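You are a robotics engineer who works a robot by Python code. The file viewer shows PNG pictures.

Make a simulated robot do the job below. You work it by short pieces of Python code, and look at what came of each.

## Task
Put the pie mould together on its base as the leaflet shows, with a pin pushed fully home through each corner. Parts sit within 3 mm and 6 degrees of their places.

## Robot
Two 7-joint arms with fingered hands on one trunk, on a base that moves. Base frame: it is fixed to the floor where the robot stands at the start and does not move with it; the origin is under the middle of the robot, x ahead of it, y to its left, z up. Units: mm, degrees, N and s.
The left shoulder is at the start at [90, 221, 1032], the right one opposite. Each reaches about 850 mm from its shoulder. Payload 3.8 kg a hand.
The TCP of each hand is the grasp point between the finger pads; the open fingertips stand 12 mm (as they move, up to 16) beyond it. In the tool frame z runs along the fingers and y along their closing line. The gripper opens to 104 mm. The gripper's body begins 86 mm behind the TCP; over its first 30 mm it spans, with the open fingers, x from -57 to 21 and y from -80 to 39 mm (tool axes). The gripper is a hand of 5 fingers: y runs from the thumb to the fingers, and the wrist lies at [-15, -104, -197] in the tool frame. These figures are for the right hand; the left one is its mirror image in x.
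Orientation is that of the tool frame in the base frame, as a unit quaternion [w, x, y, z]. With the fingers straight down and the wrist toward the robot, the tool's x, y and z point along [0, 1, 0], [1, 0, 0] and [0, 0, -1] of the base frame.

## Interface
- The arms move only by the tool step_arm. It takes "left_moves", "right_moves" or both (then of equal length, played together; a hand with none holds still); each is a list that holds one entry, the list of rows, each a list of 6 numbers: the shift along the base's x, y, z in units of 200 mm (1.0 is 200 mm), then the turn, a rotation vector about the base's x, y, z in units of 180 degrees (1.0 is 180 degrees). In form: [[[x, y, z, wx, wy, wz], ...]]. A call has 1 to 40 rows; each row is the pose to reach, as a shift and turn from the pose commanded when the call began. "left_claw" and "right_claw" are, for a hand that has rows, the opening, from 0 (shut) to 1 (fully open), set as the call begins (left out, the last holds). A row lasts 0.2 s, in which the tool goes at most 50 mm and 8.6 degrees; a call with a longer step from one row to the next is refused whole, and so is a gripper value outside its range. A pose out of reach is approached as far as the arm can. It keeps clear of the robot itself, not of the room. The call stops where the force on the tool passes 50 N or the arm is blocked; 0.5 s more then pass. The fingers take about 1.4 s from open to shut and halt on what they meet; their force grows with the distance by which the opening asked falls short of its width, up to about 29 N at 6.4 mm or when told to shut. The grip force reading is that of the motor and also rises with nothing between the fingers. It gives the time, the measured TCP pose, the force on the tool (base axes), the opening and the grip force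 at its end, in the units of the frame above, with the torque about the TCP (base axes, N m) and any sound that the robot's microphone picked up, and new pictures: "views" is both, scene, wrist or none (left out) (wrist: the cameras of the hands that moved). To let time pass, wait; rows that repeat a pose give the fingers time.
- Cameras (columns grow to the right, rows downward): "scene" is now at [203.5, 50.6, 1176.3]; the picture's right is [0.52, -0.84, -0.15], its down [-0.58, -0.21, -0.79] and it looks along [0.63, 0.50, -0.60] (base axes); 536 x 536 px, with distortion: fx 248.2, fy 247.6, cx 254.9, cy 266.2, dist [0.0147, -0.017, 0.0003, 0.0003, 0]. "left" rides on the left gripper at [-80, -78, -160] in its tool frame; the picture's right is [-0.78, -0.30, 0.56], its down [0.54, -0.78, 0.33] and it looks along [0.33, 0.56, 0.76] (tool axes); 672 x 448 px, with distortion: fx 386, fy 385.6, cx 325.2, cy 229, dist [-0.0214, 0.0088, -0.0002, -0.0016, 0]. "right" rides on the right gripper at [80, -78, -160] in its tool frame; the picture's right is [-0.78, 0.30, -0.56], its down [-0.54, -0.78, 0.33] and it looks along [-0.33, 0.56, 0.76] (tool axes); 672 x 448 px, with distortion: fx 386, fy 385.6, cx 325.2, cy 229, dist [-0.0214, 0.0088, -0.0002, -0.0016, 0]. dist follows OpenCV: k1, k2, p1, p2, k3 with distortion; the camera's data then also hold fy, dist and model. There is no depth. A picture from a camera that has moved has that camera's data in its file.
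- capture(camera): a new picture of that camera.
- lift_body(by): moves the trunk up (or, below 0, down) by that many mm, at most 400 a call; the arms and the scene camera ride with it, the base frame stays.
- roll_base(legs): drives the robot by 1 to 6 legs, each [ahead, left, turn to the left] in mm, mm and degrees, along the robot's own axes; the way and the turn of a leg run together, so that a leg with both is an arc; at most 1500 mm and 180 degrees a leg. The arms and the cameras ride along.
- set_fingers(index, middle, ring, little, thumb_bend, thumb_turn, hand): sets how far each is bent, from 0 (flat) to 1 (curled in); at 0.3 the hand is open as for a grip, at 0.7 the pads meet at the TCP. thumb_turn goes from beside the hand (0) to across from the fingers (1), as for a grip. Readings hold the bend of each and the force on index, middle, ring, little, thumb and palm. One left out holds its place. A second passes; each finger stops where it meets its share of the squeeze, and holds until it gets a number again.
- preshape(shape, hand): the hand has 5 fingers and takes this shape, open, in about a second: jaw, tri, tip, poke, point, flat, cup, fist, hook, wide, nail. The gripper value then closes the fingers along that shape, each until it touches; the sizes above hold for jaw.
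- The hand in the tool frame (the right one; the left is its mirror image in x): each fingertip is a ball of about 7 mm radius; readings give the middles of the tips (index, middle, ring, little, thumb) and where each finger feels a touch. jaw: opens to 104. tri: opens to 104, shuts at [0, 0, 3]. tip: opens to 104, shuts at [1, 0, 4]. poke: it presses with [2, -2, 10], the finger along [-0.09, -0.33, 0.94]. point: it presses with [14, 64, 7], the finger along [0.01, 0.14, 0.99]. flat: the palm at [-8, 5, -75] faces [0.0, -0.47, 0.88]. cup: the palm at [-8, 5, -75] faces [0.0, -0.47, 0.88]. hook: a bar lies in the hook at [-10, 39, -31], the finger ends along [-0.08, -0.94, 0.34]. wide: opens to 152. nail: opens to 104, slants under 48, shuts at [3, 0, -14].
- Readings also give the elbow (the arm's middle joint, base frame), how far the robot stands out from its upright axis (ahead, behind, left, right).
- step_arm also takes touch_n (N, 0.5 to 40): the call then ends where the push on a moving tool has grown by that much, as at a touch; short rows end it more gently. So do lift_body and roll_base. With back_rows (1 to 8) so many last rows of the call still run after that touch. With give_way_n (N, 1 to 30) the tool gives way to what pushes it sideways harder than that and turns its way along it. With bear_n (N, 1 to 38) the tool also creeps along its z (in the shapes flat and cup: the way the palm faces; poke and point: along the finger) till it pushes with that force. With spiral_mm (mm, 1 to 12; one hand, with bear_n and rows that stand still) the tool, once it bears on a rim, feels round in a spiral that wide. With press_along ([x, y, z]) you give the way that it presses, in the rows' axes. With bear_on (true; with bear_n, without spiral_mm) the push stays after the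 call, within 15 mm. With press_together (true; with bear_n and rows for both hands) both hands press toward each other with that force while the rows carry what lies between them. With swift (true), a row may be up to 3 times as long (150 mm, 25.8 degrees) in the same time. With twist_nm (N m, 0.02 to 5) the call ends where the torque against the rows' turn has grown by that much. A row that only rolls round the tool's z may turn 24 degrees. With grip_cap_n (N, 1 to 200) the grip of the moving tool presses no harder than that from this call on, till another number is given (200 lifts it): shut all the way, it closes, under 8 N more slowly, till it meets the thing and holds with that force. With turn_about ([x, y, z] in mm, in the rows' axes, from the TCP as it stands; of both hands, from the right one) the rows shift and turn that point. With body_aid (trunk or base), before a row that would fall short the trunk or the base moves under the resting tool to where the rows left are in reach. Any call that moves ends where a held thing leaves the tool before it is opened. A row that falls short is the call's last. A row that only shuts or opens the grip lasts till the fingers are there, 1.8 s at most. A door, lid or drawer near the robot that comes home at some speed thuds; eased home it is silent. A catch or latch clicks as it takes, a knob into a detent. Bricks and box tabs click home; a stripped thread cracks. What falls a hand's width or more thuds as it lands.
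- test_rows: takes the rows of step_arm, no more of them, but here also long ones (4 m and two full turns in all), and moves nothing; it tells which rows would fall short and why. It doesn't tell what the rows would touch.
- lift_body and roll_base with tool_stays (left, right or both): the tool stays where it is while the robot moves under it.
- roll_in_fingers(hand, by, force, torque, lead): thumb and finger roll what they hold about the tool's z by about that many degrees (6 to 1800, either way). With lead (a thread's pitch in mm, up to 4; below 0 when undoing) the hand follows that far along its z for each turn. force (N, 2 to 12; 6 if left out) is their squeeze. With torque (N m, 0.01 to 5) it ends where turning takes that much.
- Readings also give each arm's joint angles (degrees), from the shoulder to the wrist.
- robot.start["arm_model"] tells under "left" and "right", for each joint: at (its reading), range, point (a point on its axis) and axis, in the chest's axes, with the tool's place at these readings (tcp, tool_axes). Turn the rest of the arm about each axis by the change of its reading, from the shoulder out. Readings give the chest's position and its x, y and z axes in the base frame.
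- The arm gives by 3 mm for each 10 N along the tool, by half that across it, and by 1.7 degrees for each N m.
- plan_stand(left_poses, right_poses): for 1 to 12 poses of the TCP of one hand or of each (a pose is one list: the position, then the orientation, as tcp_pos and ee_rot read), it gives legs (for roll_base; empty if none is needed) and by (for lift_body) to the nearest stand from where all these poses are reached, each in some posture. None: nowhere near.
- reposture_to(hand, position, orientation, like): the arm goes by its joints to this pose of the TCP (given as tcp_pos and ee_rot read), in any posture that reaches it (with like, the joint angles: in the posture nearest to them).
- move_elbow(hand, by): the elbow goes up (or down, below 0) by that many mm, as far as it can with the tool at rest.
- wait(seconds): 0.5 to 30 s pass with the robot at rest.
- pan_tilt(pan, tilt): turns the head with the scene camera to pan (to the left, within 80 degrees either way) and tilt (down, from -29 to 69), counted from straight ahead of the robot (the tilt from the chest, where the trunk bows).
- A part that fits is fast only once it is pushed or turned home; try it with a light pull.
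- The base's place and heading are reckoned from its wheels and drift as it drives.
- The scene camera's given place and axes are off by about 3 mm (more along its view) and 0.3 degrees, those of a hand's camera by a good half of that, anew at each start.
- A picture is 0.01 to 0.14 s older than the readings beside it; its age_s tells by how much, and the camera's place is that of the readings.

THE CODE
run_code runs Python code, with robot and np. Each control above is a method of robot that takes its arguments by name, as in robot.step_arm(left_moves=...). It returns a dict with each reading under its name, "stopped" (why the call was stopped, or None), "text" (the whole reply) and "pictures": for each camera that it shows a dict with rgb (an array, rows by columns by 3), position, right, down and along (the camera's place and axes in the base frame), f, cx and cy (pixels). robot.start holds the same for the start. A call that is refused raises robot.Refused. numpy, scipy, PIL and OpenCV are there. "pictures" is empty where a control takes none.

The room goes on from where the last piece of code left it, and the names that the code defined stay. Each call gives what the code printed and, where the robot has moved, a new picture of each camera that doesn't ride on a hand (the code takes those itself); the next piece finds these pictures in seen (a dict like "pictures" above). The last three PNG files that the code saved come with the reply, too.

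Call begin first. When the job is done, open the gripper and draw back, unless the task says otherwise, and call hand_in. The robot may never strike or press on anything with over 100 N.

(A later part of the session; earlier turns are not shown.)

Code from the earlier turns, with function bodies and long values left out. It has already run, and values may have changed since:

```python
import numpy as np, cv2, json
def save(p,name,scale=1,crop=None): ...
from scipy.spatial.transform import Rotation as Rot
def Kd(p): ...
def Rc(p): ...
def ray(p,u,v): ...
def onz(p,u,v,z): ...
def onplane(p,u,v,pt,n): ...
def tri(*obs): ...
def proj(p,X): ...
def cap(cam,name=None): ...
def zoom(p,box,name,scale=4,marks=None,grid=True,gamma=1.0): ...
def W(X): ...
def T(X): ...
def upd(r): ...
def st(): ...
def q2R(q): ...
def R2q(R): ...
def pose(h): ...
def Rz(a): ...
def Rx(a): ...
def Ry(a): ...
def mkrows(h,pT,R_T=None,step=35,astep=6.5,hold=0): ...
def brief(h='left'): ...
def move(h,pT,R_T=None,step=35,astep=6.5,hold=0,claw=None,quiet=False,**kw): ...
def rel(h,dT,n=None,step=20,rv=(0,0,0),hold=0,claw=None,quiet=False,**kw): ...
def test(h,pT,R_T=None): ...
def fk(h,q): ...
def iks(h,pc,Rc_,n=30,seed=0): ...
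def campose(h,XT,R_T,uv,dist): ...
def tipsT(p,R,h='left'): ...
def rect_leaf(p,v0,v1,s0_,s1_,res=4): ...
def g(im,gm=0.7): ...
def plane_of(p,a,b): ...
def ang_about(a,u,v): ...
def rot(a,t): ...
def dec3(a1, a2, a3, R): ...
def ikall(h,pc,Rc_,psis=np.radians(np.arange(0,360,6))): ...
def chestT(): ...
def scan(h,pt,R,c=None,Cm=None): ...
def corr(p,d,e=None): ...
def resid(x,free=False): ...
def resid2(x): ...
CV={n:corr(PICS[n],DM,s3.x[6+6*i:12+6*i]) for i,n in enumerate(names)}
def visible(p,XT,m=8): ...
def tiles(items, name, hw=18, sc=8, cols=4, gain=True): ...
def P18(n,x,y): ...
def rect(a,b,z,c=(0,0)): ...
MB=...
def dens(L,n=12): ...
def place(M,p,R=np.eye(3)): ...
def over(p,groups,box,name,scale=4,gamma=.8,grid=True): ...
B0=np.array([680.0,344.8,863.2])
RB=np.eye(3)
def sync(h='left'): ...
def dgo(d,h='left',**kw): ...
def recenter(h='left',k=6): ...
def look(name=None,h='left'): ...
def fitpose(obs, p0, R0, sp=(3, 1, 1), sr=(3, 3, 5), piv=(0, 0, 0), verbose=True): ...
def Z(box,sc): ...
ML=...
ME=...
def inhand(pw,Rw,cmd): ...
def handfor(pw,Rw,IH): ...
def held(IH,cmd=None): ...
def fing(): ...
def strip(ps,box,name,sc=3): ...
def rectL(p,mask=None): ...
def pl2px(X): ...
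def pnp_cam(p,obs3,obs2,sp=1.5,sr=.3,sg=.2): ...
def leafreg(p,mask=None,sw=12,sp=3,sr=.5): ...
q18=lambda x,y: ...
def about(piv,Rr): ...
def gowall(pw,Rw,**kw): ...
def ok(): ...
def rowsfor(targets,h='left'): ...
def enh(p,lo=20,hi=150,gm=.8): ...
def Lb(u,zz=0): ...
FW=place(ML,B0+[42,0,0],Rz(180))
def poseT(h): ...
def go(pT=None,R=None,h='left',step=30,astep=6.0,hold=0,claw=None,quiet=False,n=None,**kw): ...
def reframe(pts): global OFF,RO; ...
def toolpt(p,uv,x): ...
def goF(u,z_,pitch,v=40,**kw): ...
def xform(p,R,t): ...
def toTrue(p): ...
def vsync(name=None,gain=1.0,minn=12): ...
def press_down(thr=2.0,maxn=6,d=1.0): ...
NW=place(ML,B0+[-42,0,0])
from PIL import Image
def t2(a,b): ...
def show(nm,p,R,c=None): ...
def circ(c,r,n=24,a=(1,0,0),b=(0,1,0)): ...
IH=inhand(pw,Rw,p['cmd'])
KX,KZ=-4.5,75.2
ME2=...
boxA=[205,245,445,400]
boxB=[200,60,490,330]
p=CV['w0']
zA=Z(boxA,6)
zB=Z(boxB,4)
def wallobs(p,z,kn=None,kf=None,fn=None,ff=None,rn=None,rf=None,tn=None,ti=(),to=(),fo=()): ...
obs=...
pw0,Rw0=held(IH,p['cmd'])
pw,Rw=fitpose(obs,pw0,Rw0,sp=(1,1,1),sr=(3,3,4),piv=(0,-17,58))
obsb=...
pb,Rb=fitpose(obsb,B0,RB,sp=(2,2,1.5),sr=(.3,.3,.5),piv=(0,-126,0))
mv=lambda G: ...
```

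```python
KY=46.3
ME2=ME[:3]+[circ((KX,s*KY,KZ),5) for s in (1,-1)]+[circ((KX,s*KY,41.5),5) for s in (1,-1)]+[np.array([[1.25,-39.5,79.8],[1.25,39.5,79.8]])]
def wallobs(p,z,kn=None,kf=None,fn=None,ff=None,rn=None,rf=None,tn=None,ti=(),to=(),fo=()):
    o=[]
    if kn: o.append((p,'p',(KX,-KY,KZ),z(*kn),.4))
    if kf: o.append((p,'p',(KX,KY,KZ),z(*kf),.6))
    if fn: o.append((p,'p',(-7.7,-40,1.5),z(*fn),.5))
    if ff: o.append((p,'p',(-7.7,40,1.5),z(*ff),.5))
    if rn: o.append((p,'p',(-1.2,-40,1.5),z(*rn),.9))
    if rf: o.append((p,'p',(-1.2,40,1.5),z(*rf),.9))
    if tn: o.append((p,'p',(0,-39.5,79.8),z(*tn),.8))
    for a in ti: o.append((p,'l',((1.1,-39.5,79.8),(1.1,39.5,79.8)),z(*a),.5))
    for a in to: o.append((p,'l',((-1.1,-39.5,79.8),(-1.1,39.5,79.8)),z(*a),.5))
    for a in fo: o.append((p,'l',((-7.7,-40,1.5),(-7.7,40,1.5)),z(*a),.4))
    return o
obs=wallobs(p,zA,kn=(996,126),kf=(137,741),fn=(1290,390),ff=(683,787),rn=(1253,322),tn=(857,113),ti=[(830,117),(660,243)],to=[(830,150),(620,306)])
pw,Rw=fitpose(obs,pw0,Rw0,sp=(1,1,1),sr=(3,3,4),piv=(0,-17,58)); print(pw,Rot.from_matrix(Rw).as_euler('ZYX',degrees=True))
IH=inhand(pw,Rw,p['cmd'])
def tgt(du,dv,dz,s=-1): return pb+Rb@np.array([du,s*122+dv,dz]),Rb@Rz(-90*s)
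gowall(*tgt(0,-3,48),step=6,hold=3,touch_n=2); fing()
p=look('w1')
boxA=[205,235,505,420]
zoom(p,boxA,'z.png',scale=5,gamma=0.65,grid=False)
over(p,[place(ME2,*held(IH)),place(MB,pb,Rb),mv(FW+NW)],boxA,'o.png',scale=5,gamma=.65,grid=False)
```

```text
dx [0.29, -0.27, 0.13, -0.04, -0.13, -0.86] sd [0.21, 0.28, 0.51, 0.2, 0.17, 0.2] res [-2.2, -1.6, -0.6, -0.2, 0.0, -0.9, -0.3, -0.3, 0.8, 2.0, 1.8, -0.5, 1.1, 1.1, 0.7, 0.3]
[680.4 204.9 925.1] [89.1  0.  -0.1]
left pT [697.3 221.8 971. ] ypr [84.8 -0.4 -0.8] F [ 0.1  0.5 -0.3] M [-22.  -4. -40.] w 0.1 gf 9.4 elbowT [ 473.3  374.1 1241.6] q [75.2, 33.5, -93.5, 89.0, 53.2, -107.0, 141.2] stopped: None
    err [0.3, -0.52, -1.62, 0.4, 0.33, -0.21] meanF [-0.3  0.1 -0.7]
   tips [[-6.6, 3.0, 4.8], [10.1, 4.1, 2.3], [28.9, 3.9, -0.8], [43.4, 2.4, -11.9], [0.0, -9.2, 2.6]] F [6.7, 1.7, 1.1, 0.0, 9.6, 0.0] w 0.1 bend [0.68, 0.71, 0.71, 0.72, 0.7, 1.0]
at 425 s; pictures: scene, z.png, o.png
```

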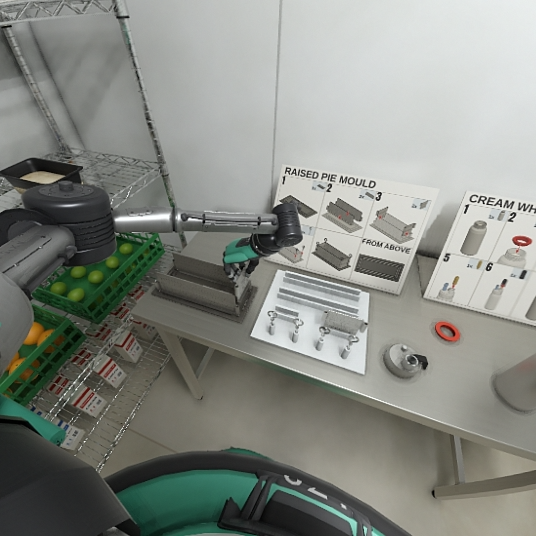

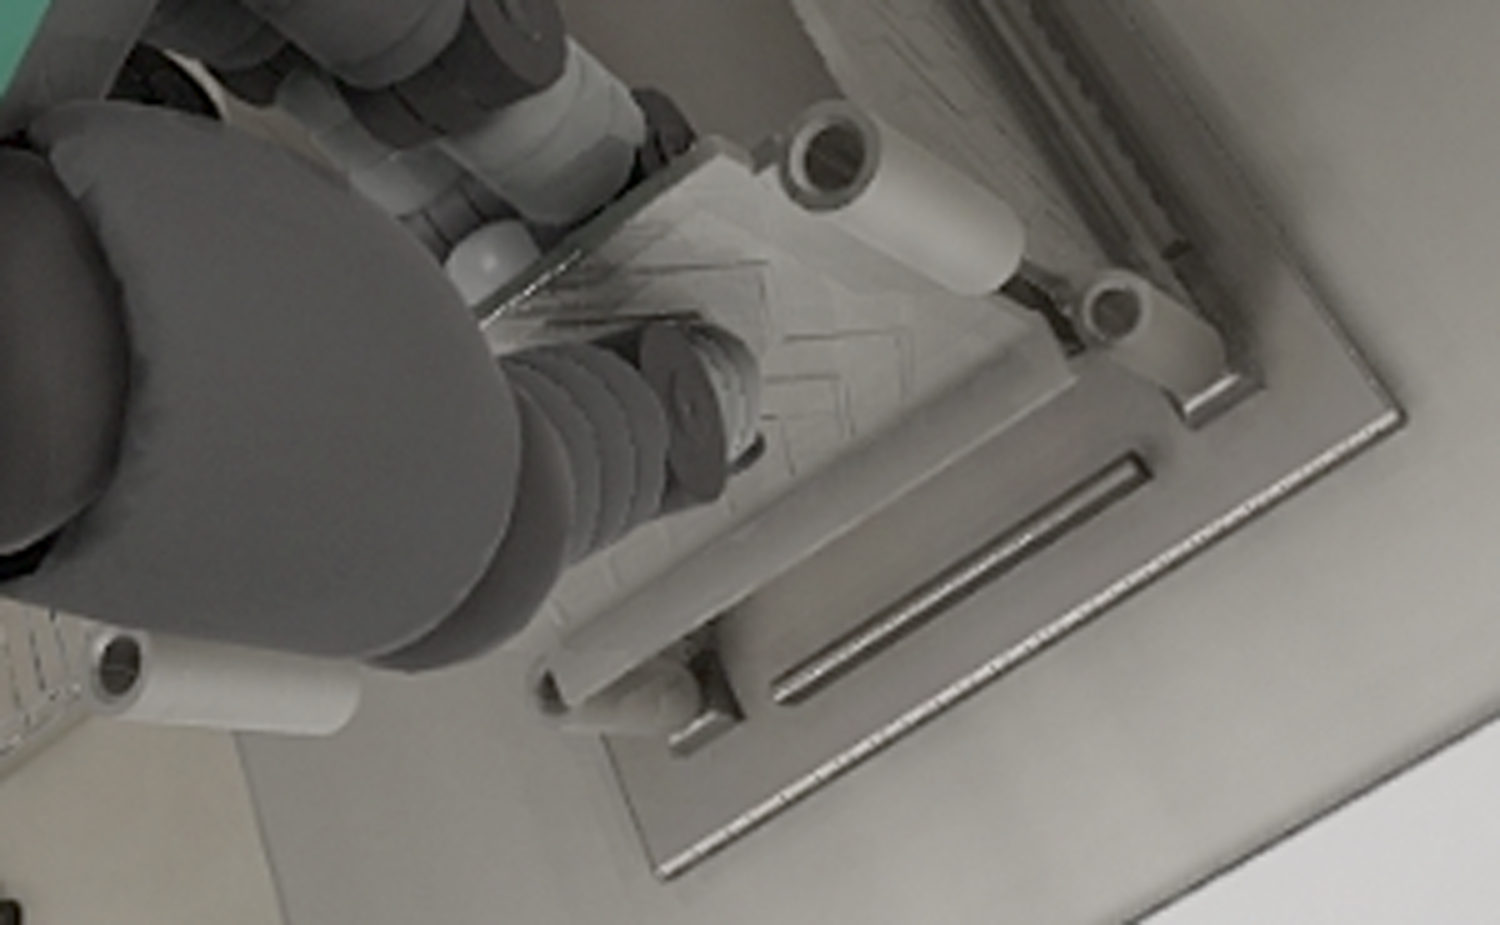

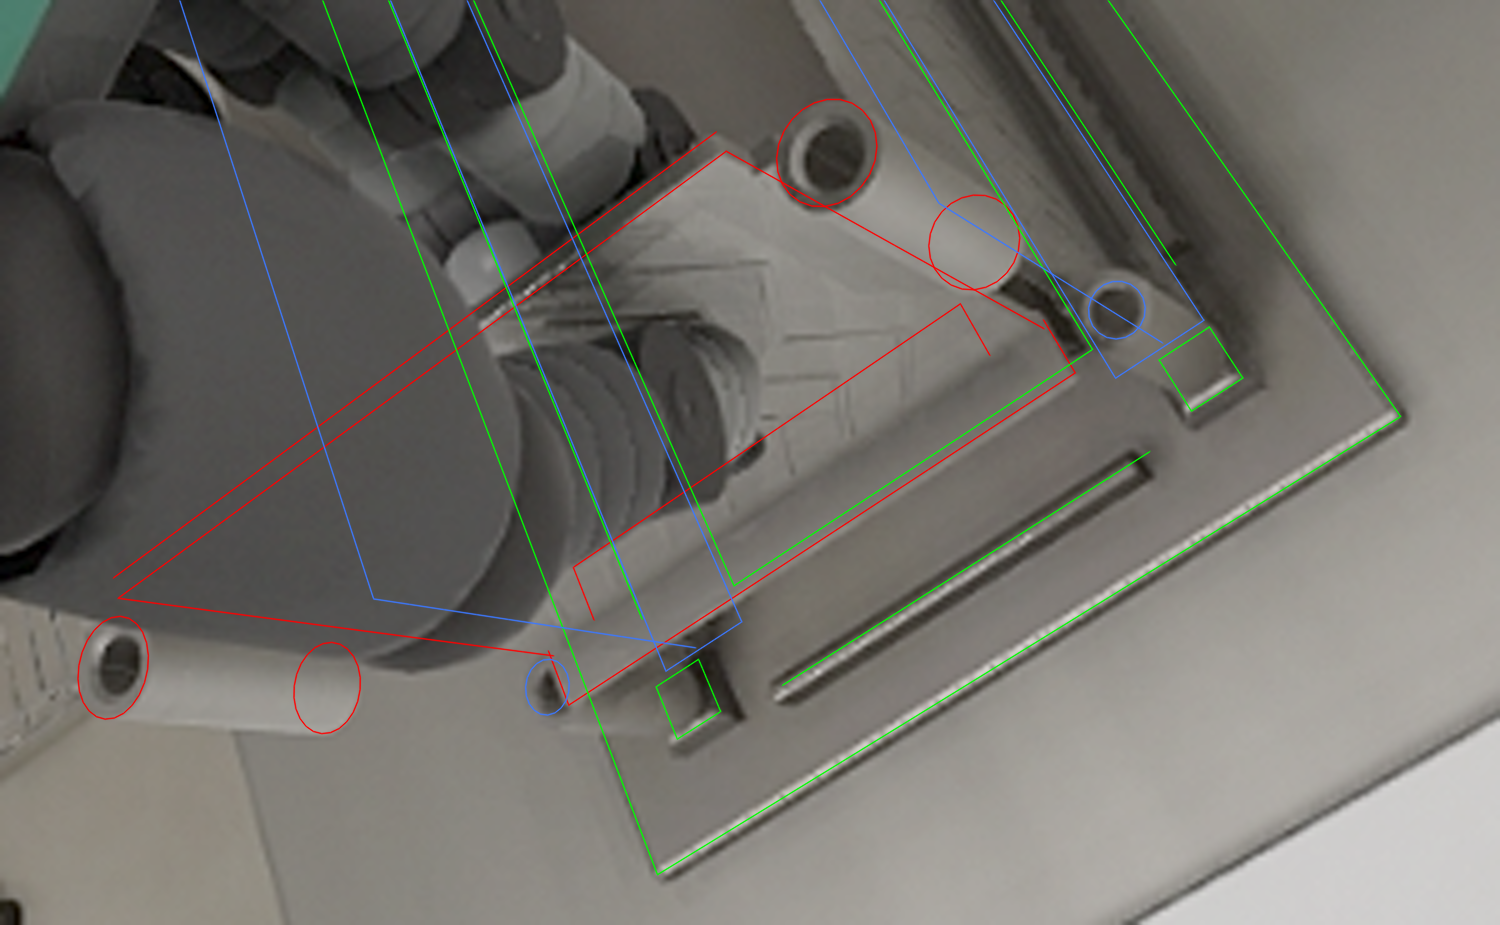

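```python
r=gowall(*tgt(0,-1.5,34),step=4,hold=2,touch_n=1.5); fing()
if not r['stopped']:
    r=gowall(*tgt(0,-1.0,10),step=4,hold=3,touch_n=1.5); fing()
p=look('w2')
zoom(p,boxA,'z.png',scale=5,gamma=0.65,grid=False)
over(p,[place(ME2,*held(IH)),place(MB,pb,Rb),mv(FW+NW)],boxA,'o.png',scale=5,gamma=.65,grid=False)
```

```text
left pT [696.  223.9 957.7] ypr [84.8 -0.5 -0.8] F [ 0.3  0.1 -0.4] M [ 6. 19. 30.] w 0.1 gf 8.9 elbowT [ 471.1  372.  1237.8] q [73.9, 33.2, -93.9, 87.9, 52.2, -105.5, 141.3] stopped: None
    err [-0.93, 0.2, -0.91, 0.51, 0.31, -0.21] meanF [-0.1  0.3 -0.8]
   tips [[-6.6, 3.0, 4.8], [10.1, 4.1, 2.3], [28.9, 3.9, -0.8], [43.4, 2.4, -11.9], [0.0, -9.2, 2.6]] F [6.8, 1.6, 1.1, 0.0, 9.5, 0.0] w 0.1 bend [0.68, 0.71, 0.71, 0.72, 0.7, 1.0]
left pT [696.5 223.5 932.8] ypr [84.9 -0.3 -1. ] F [-0.1 -0.4 -0.8] M [  4. -22.  10.] w 0.1 gf 9.0 elbowT [ 469.4  364.  1231.5] q [72.0, 31.7, -95.5, 84.9, 51.1, -102.6, 141.8] stopped: None
    err [-0.45, -0.65, -1.81, 0.36, 0.11, -0.09] meanF [-0.2  0.  -0.6]
   tips [[-6.5, 4.7, 5.6], [10.9, 3.7, 2.3], [28.9, 3.9, -0.8], [43.4, 2.4, -11.9], [0.0, -9.2, 2.6]] F [6.1, 1.7, 1.2, 0.0, 9.1, 0.0] w 0.1 bend [0.68, 0.71, 0.71, 0.72, 0.7, 1.0]
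at 428 s; pictures: scene, z.png, o.png
```

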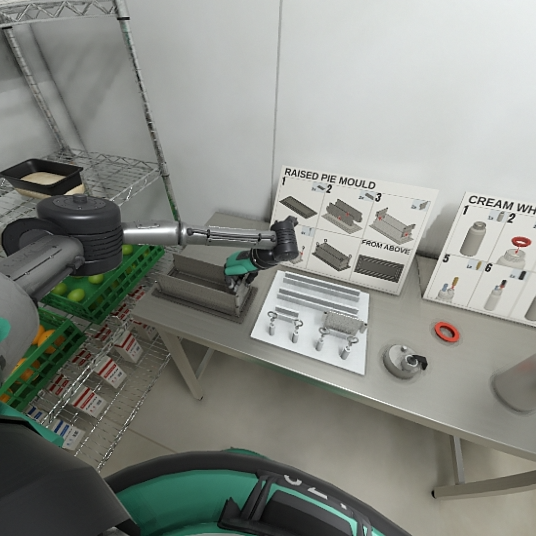

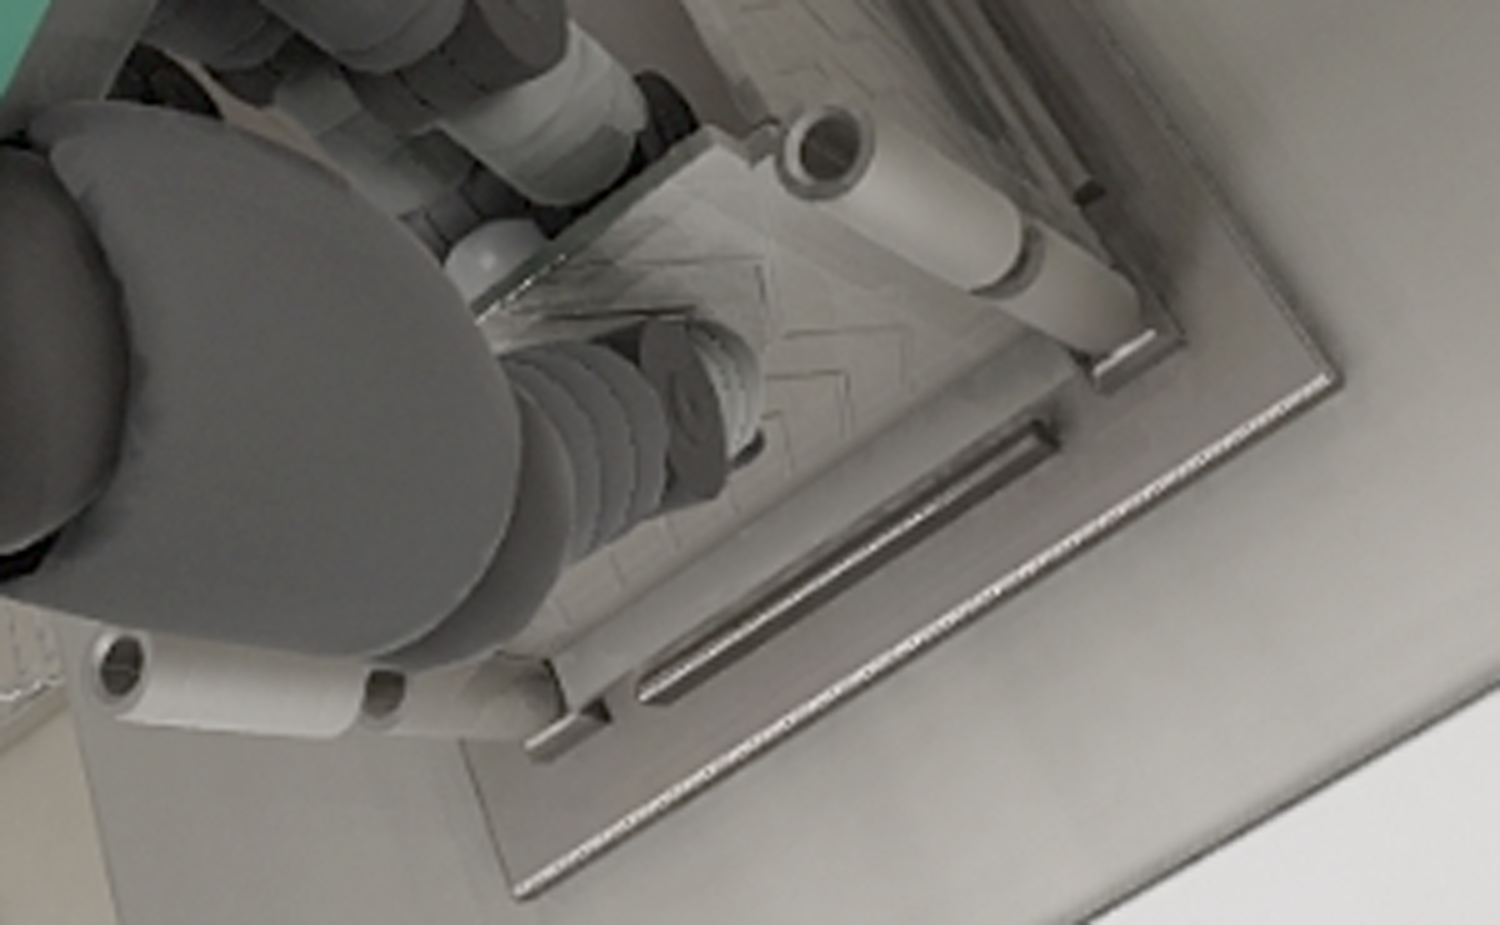

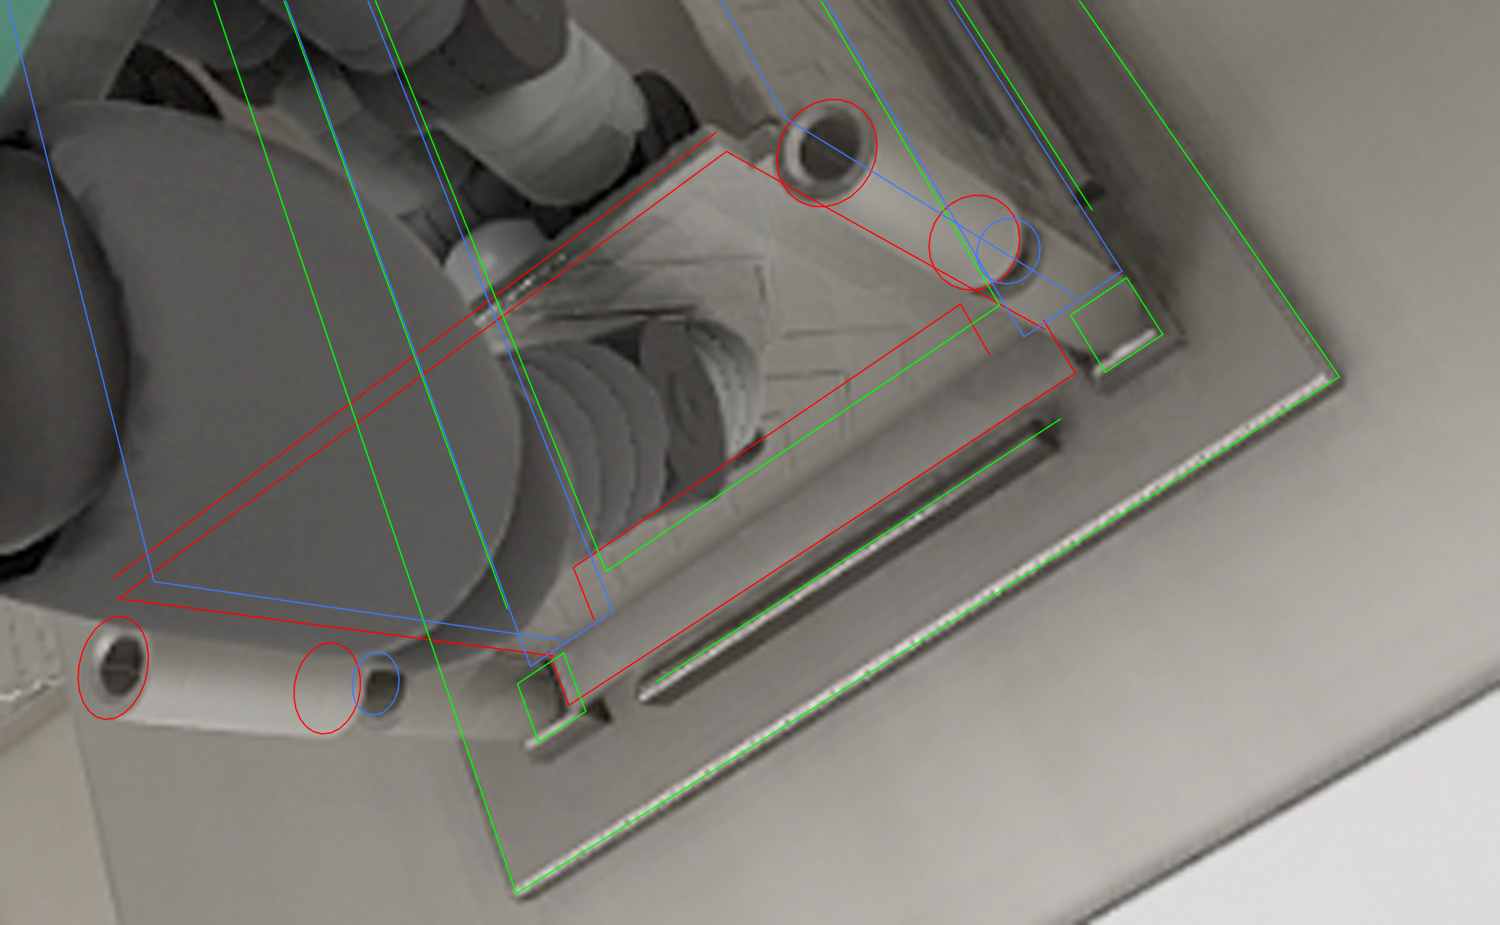

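```python
zA=Z(boxA,5)
obs=wallobs(p,zA,kn=(826,149),kf=(116,669),fn=(1078,372),ff=(570,707),tn=(713,137),ti=[(690,137),(480,298)],to=[(690,170),(500,312)])
pw0,Rw0=held(IH,p['cmd'])
pw,Rw=fitpose(obs,pw0,Rw0,sp=(.7,.7,.5),sr=(2,2,3),piv=(0,-17,58))
obsb=[(p,'p',(-64.2,-144.2,0),zA(517,895)),(p,'p',(64.2,-144.2,0),zA(1337,377)),(p,'p',(-46.3,-126,41.3),zA(378,687),.7)]
pb,Rb=fitpose(obsb,pb,Rb,sp=(1,1,1),sr=(.2,.2,.3),piv=(0,-126,0))
print('rel',Rb.T@(pw-pb),Rot.from_matrix(Rb.T@Rw).as_euler('ZYX',degrees=True))
IH=inhand(pw,Rw,p['cmd'])
r=gowall(*tgt(0,0,6),step=3,hold=2,touch_n=2); 
r=gowall(*tgt(0,0,1.5),step=2,hold=3,touch_n=2); fing()
p=look('w3')
over(p,[place(ME2,*held(IH)),place(MB,pb,Rb),mv(FW+NW)],boxA,'o.png',scale=5,gamma=.65,grid=False)
```

```text
dx [0.15, 0.23, 0.24, -0.49, -0.19, 0.28] sd [0.18, 0.21, 0.38, 0.2, 0.18, 0.2] res [-1.9, -1.6, -1.2, -1.0, -0.3, -0.2, 0.7, 0.2, 1.3, -0.2, 2.4, 1.4, 0.1, 0.1]
dx [-0.27, -0.09, -0.27, 0.05, -0.07, 0.13] sd [0.24, 0.21, 0.53, 0.19, 0.19, 0.14] res [-0.3, 0.3, 0.2, 0.1, 0.1, -0.8]
rel [   0.6 -123.3   10.5] [90.2  0.5 -0.1]
left pT [695.5 225.7 928.2] ypr [84.8 -1.  -0.6] F [-0.1  0.3 -1. ] M [-19.   6. -20.] w 0.1 gf 8.9 elbowT [ 468.8  361.5 1227.2] q [71.6, 31.4, -95.8, 84.4, 50.7, -102.6, 141.9] stopped: None
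    err [-0.96, 0.92, -1.92, 0.47, 0.32, -0.05] meanF [-0.6  0.2 -0.7]
left pT [696.  225.2 924.4] ypr [84.8 -0.9 -0.6] F [-0.4  0.3 -0.9] M [ 25.  13. -40.] w 0.1 gf 9.0 elbowT [ 472.3  359.4 1224.9] q [71.2, 31.0, -95.9, 83.6, 50.4, -102.0, 141.8] stopped: None
    err [-0.48, 0.48, -1.22, 0.36, 0.34, -0.05] meanF [-0.4  0.3 -0.9]
   tips [[-6.5, 4.7, 5.6], [10.9, 3.7, 2.3], [28.9, 3.9, -0.8], [43.4, 2.4, -11.9], [0.0, -9.2, 2.6]] F [6.0, 1.9, 1.2, 0.0, 9.1, 0.0] w 0.1 bend [0.68, 0.71, 0.71, 0.72, 0.7, 1.0]
at 431 s; pictures: scene, o.png
```

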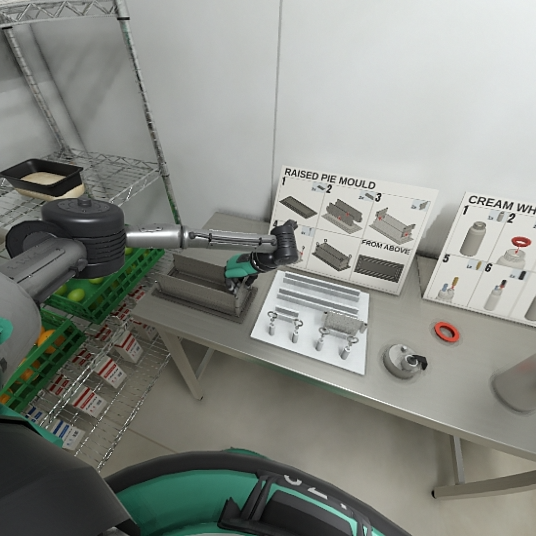

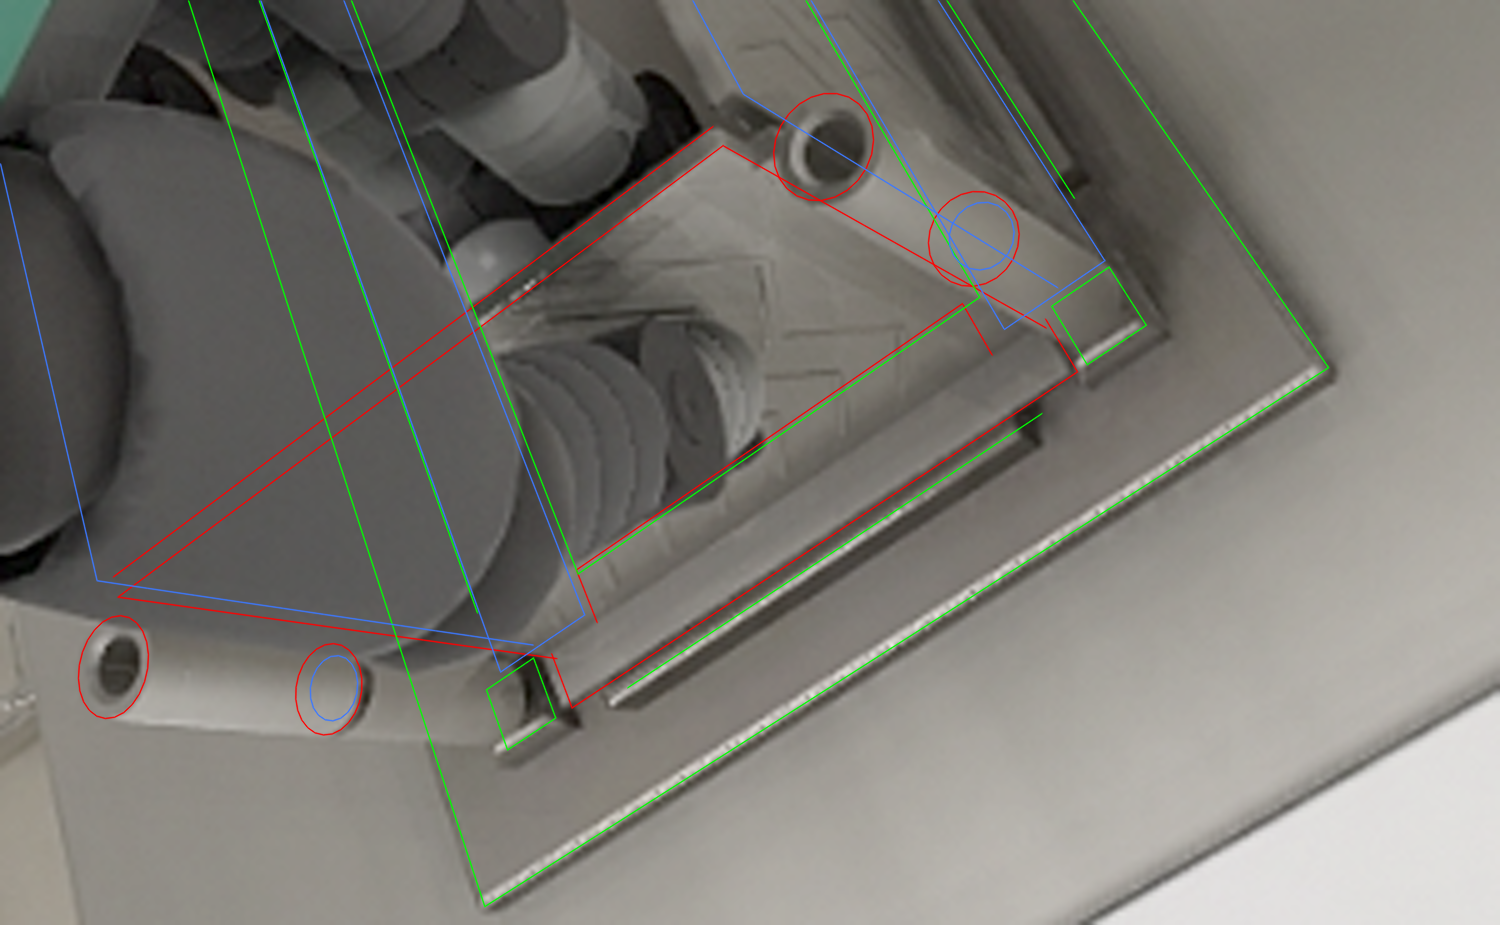

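```python
press_down(thr=1.5,maxn=5,d=0.8); fing()
p=look('w4'); print('rel',Rb.T@(held(IH)[0]-pb))
zoom(p,boxA,'z.png',scale=5,gamma=0.65,grid=False)
```

```text
z 924.9 read [695.7 224.9 923.2] F [-0.3 -0.2 -0.6] M [  7. -13. -20.]
  z 924.1 read [695.8 224.8 922.7] F [-0.2  0.1 -0.4] M [  9.  29. -10.]
  z 923.3 read [696.7 224.2 922.3] F [-0.5 -0.1 -0.7] M [21. 35.  0.]
  z 922.5 read [696.4 224.3 922.1] F [-0.8  0.1  1.6] M [-22.  -4.  10.]
   tips [[-6.8, 3.7, 5.1], [10.9, 3.7, 2.3], [28.9, 3.9, -0.8], [43.4, 2.4, -11.9], [-1.0, -8.4, 2.6]] F [8.0, 1.0, 0.6, 0.0, 9.0, 0.1] w 0.1 bend [0.67, 0.71, 0.71, 0.72, 0.7, 1.0]
rel [  -0.  -122.    -1.7]
at 436 s; pictures: scene, z.png
```

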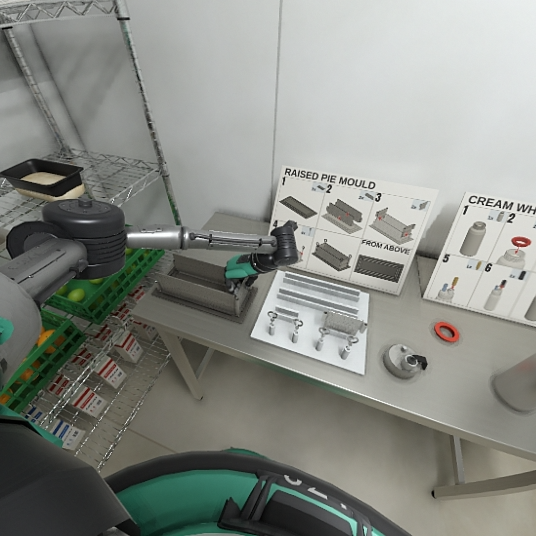

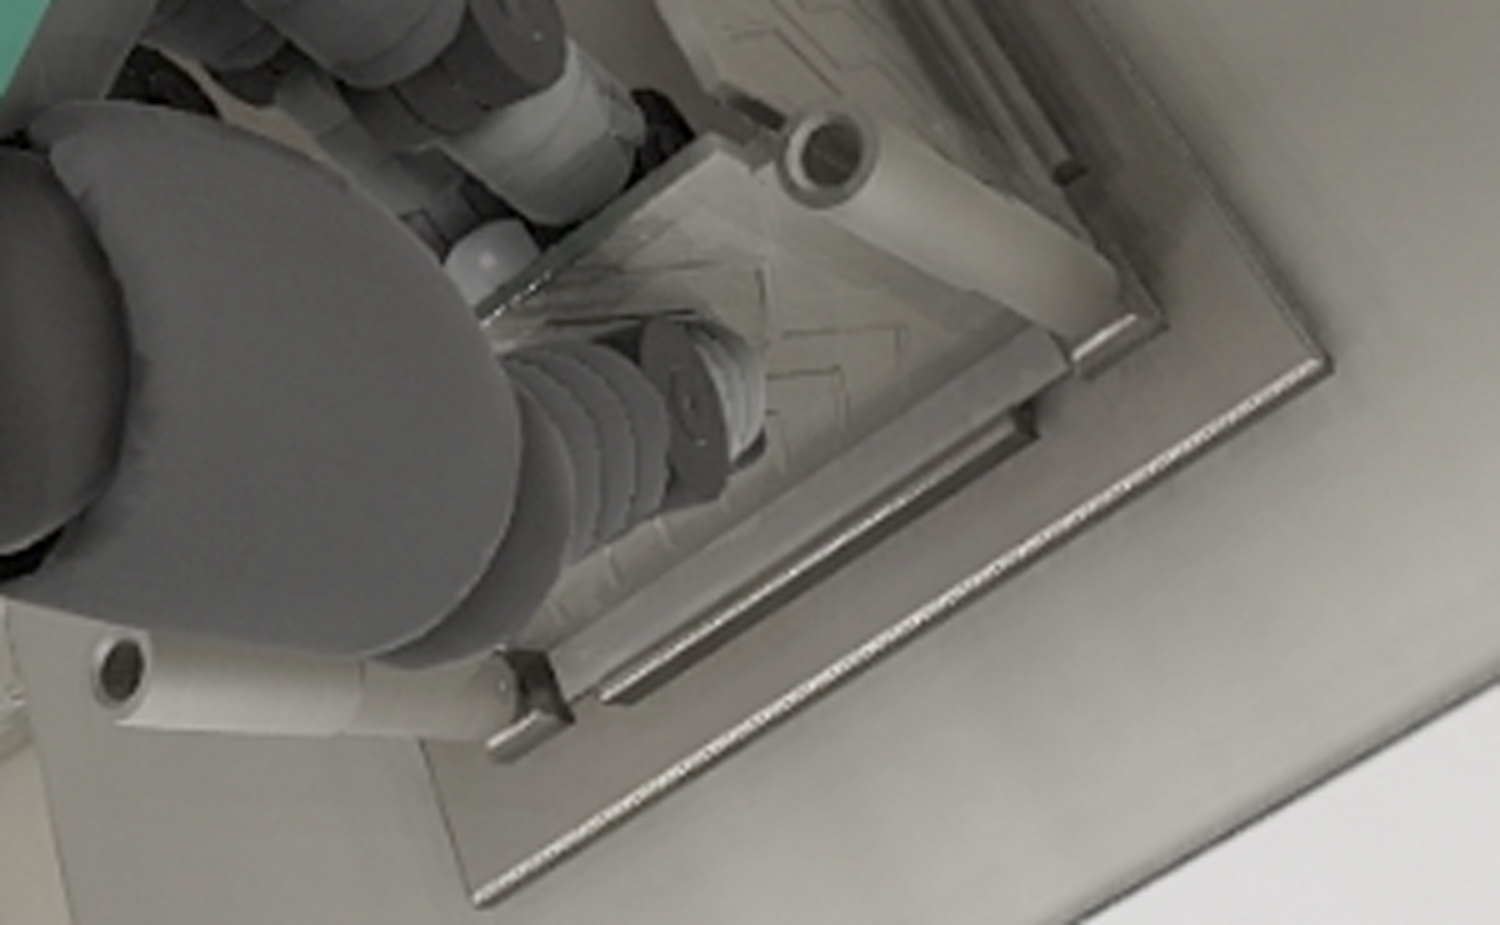

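```python
dgo((0,0,0.5),hold=1,quiet=True)
r=go(hold=5,claw=0.13); fing()
a=look('w5')
r=go(hold=3,claw=0.22); fing()
b=look('w6')
zoom(b,boxA,'z.png',scale=5,gamma=0.65,grid=False)
```

```text
left pT [695.1 224.6 921.4] ypr [84.8 -0.9 -0.6] F [0.1 0.7 0.8] M [13.  7.  0.] w 12.6 gf 0.0 elbowT [ 473.7  363.  1224.2] q [70.9, 30.9, -95.9, 83.4, 50.2, -101.8, 141.9] stopped: None
    err [-1.39, -0.08, -1.52, 0.36, 0.34, -0.05] meanF [-0.1  0.2  0.6]
   tips [[-5.4, 14.1, 4.1], [10.7, 14.5, 3.9], [27.8, 14.2, -0.7], [43.2, 16.1, -11.3], [-0.9, -14.8, 2.8]] F [0.1, 0.1, 0.1, 0.0, 0.1, 0.0] w 12.6 bend [0.65, 0.64, 0.65, 0.65, 0.65, 1.0]
left pT [695.1 224.6 921.4] ypr [84.8 -0.9 -0.6] F [-0.2  0.1  0.6] M [13.  7. 20.] w 21.3 gf 0.0 elbowT [ 473.7  363.  1224.2] q [70.9, 30.9, -95.9, 83.4, 50.2, -101.8, 141.9] stopped: None
    err [-1.39, -0.08, -1.52, 0.36, 0.34, -0.05] meanF [0.1 0.1 0. ]
   tips [[-6.4, 18.5, 3.9], [11.0, 17.8, 3.8], [28.0, 19.4, -0.8], [42.7, 20.7, -12.0], [-0.3, -19.2, 3.0]] F [0.0, 0.1, 0.0, 0.0, 0.0, 0.0] w 21.3 bend [0.61, 0.61, 0.61, 0.61, 0.61, 1.0]
at 440 s; pictures: scene, z.png
```

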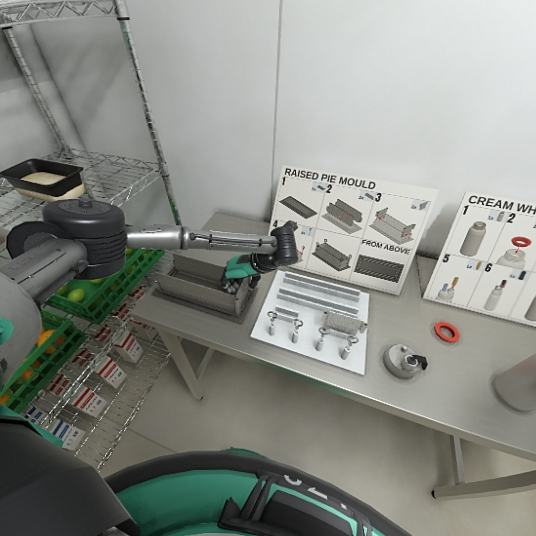

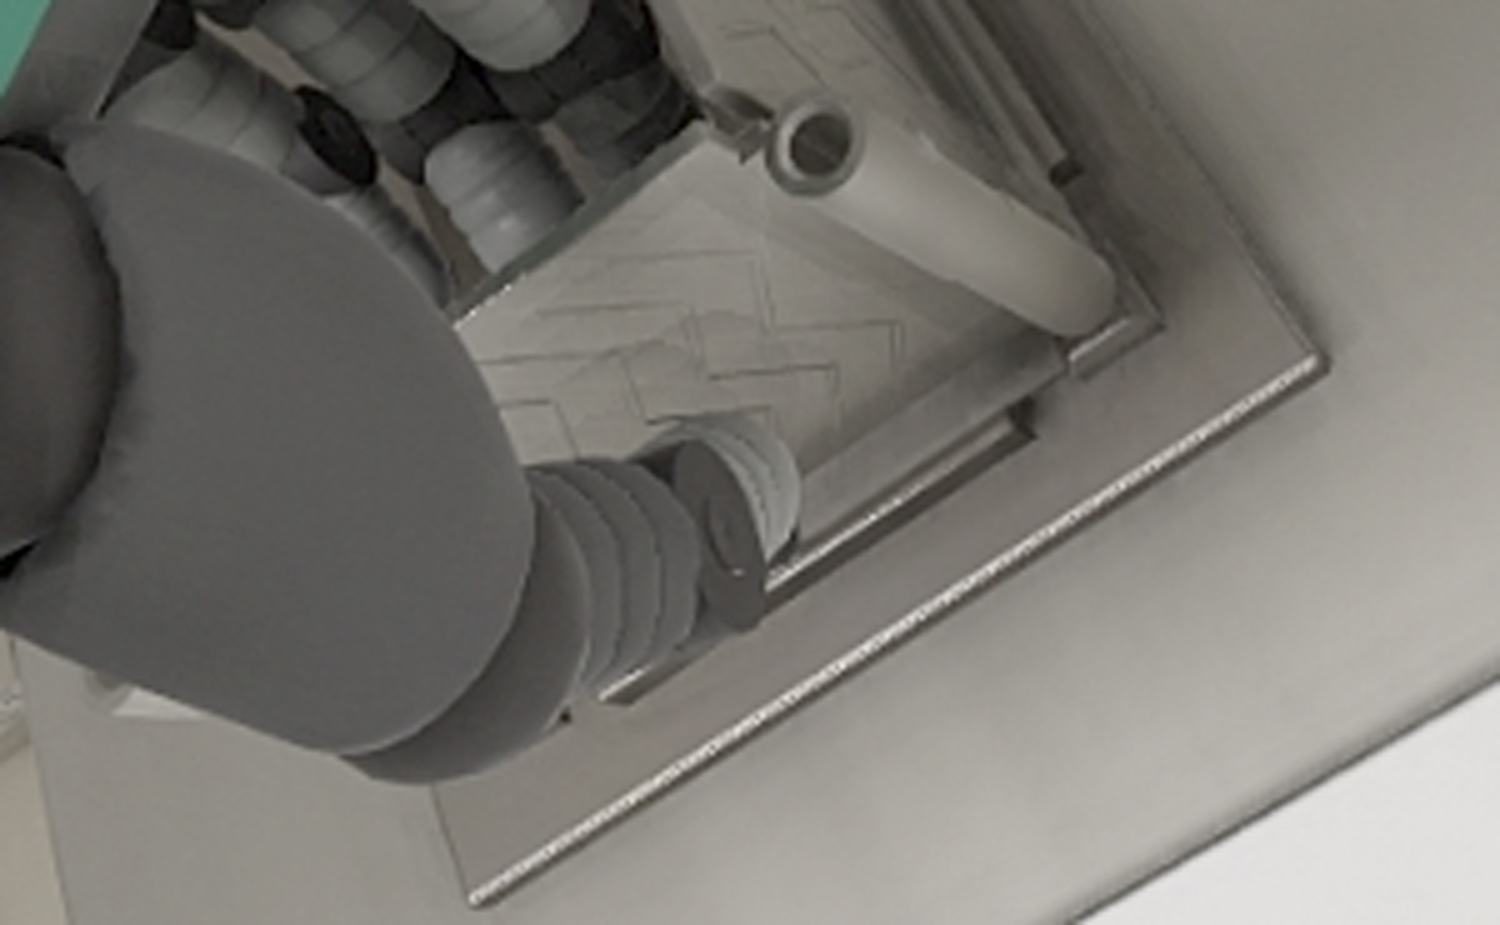

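```python
dgo((0,0,45),step=8,hold=1,touch_n=3); fing()
dgo((0,-25,15),step=15,hold=2)
p=look('w7')
Image.fromarray(p['rgb']).resize((1210,806),Image.LANCZOS).save('w7.png')
pts=proj(p,W(np.vstack(place(ME2,*tgt(0,0,0))))); b=[int(x) for x in [pts[:,0].min()-25,pts[:,1].min()-25,min(672,pts[:,0].max()+45),pts[:,1].max()+25]]
zoom(p,b,'z.png',scale=6,gamma=.65,grid=False)
over(p,[place(ME2,*tgt(0,0,0)),place(MB,pb,Rb)],b,'o.png',scale=6,gamma=.65,grid=False)
```

```text
left pT [697.5 225.3 966.8] ypr [84.8 -0.9 -0.6] F [ 0.2 -0.1  0.4] M [ 3. 10.  0.] w 21.3 gf 0.1 elbowT [ 470.1  369.6 1239.7] q [74.0, 33.2, -93.1, 88.2, 52.0, -106.9, 140.7] stopped: None
    err [1.03, 0.54, -1.12, 0.36, 0.34, -0.05] meanF 
   tips [[-6.4, 18.5, 3.9], [11.0, 17.8, 3.8], [28.0, 19.4, -0.8], [42.7, 20.7, -12.0], [-0.3, -19.2, 3.0]] F [0.0, 0.0, 0.1, 0.0, 0.0, 0.0] w 21.3 bend [0.61, 0.61, 0.61, 0.61, 0.61, 1.0]
left pT [695.4 200.4 981.7] ypr [84.9 -0.7 -0.7] F [ 0.7 -0.4 -0.4] M [-10.   3. -20.] w 21.3 gf 0.0 elbowT [ 481.6  355.8 1247.4] q [76.2, 30.0, -93.3, 87.9, 54.6, -109.4, 142.5] stopped: None
    err [-1.05, 0.66, -1.23, 0.22, 0.25, 0.07] meanF [-0.1  0.5  0.1]
at 443 s; pictures: scene, w7.png, z.png, o.png
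```

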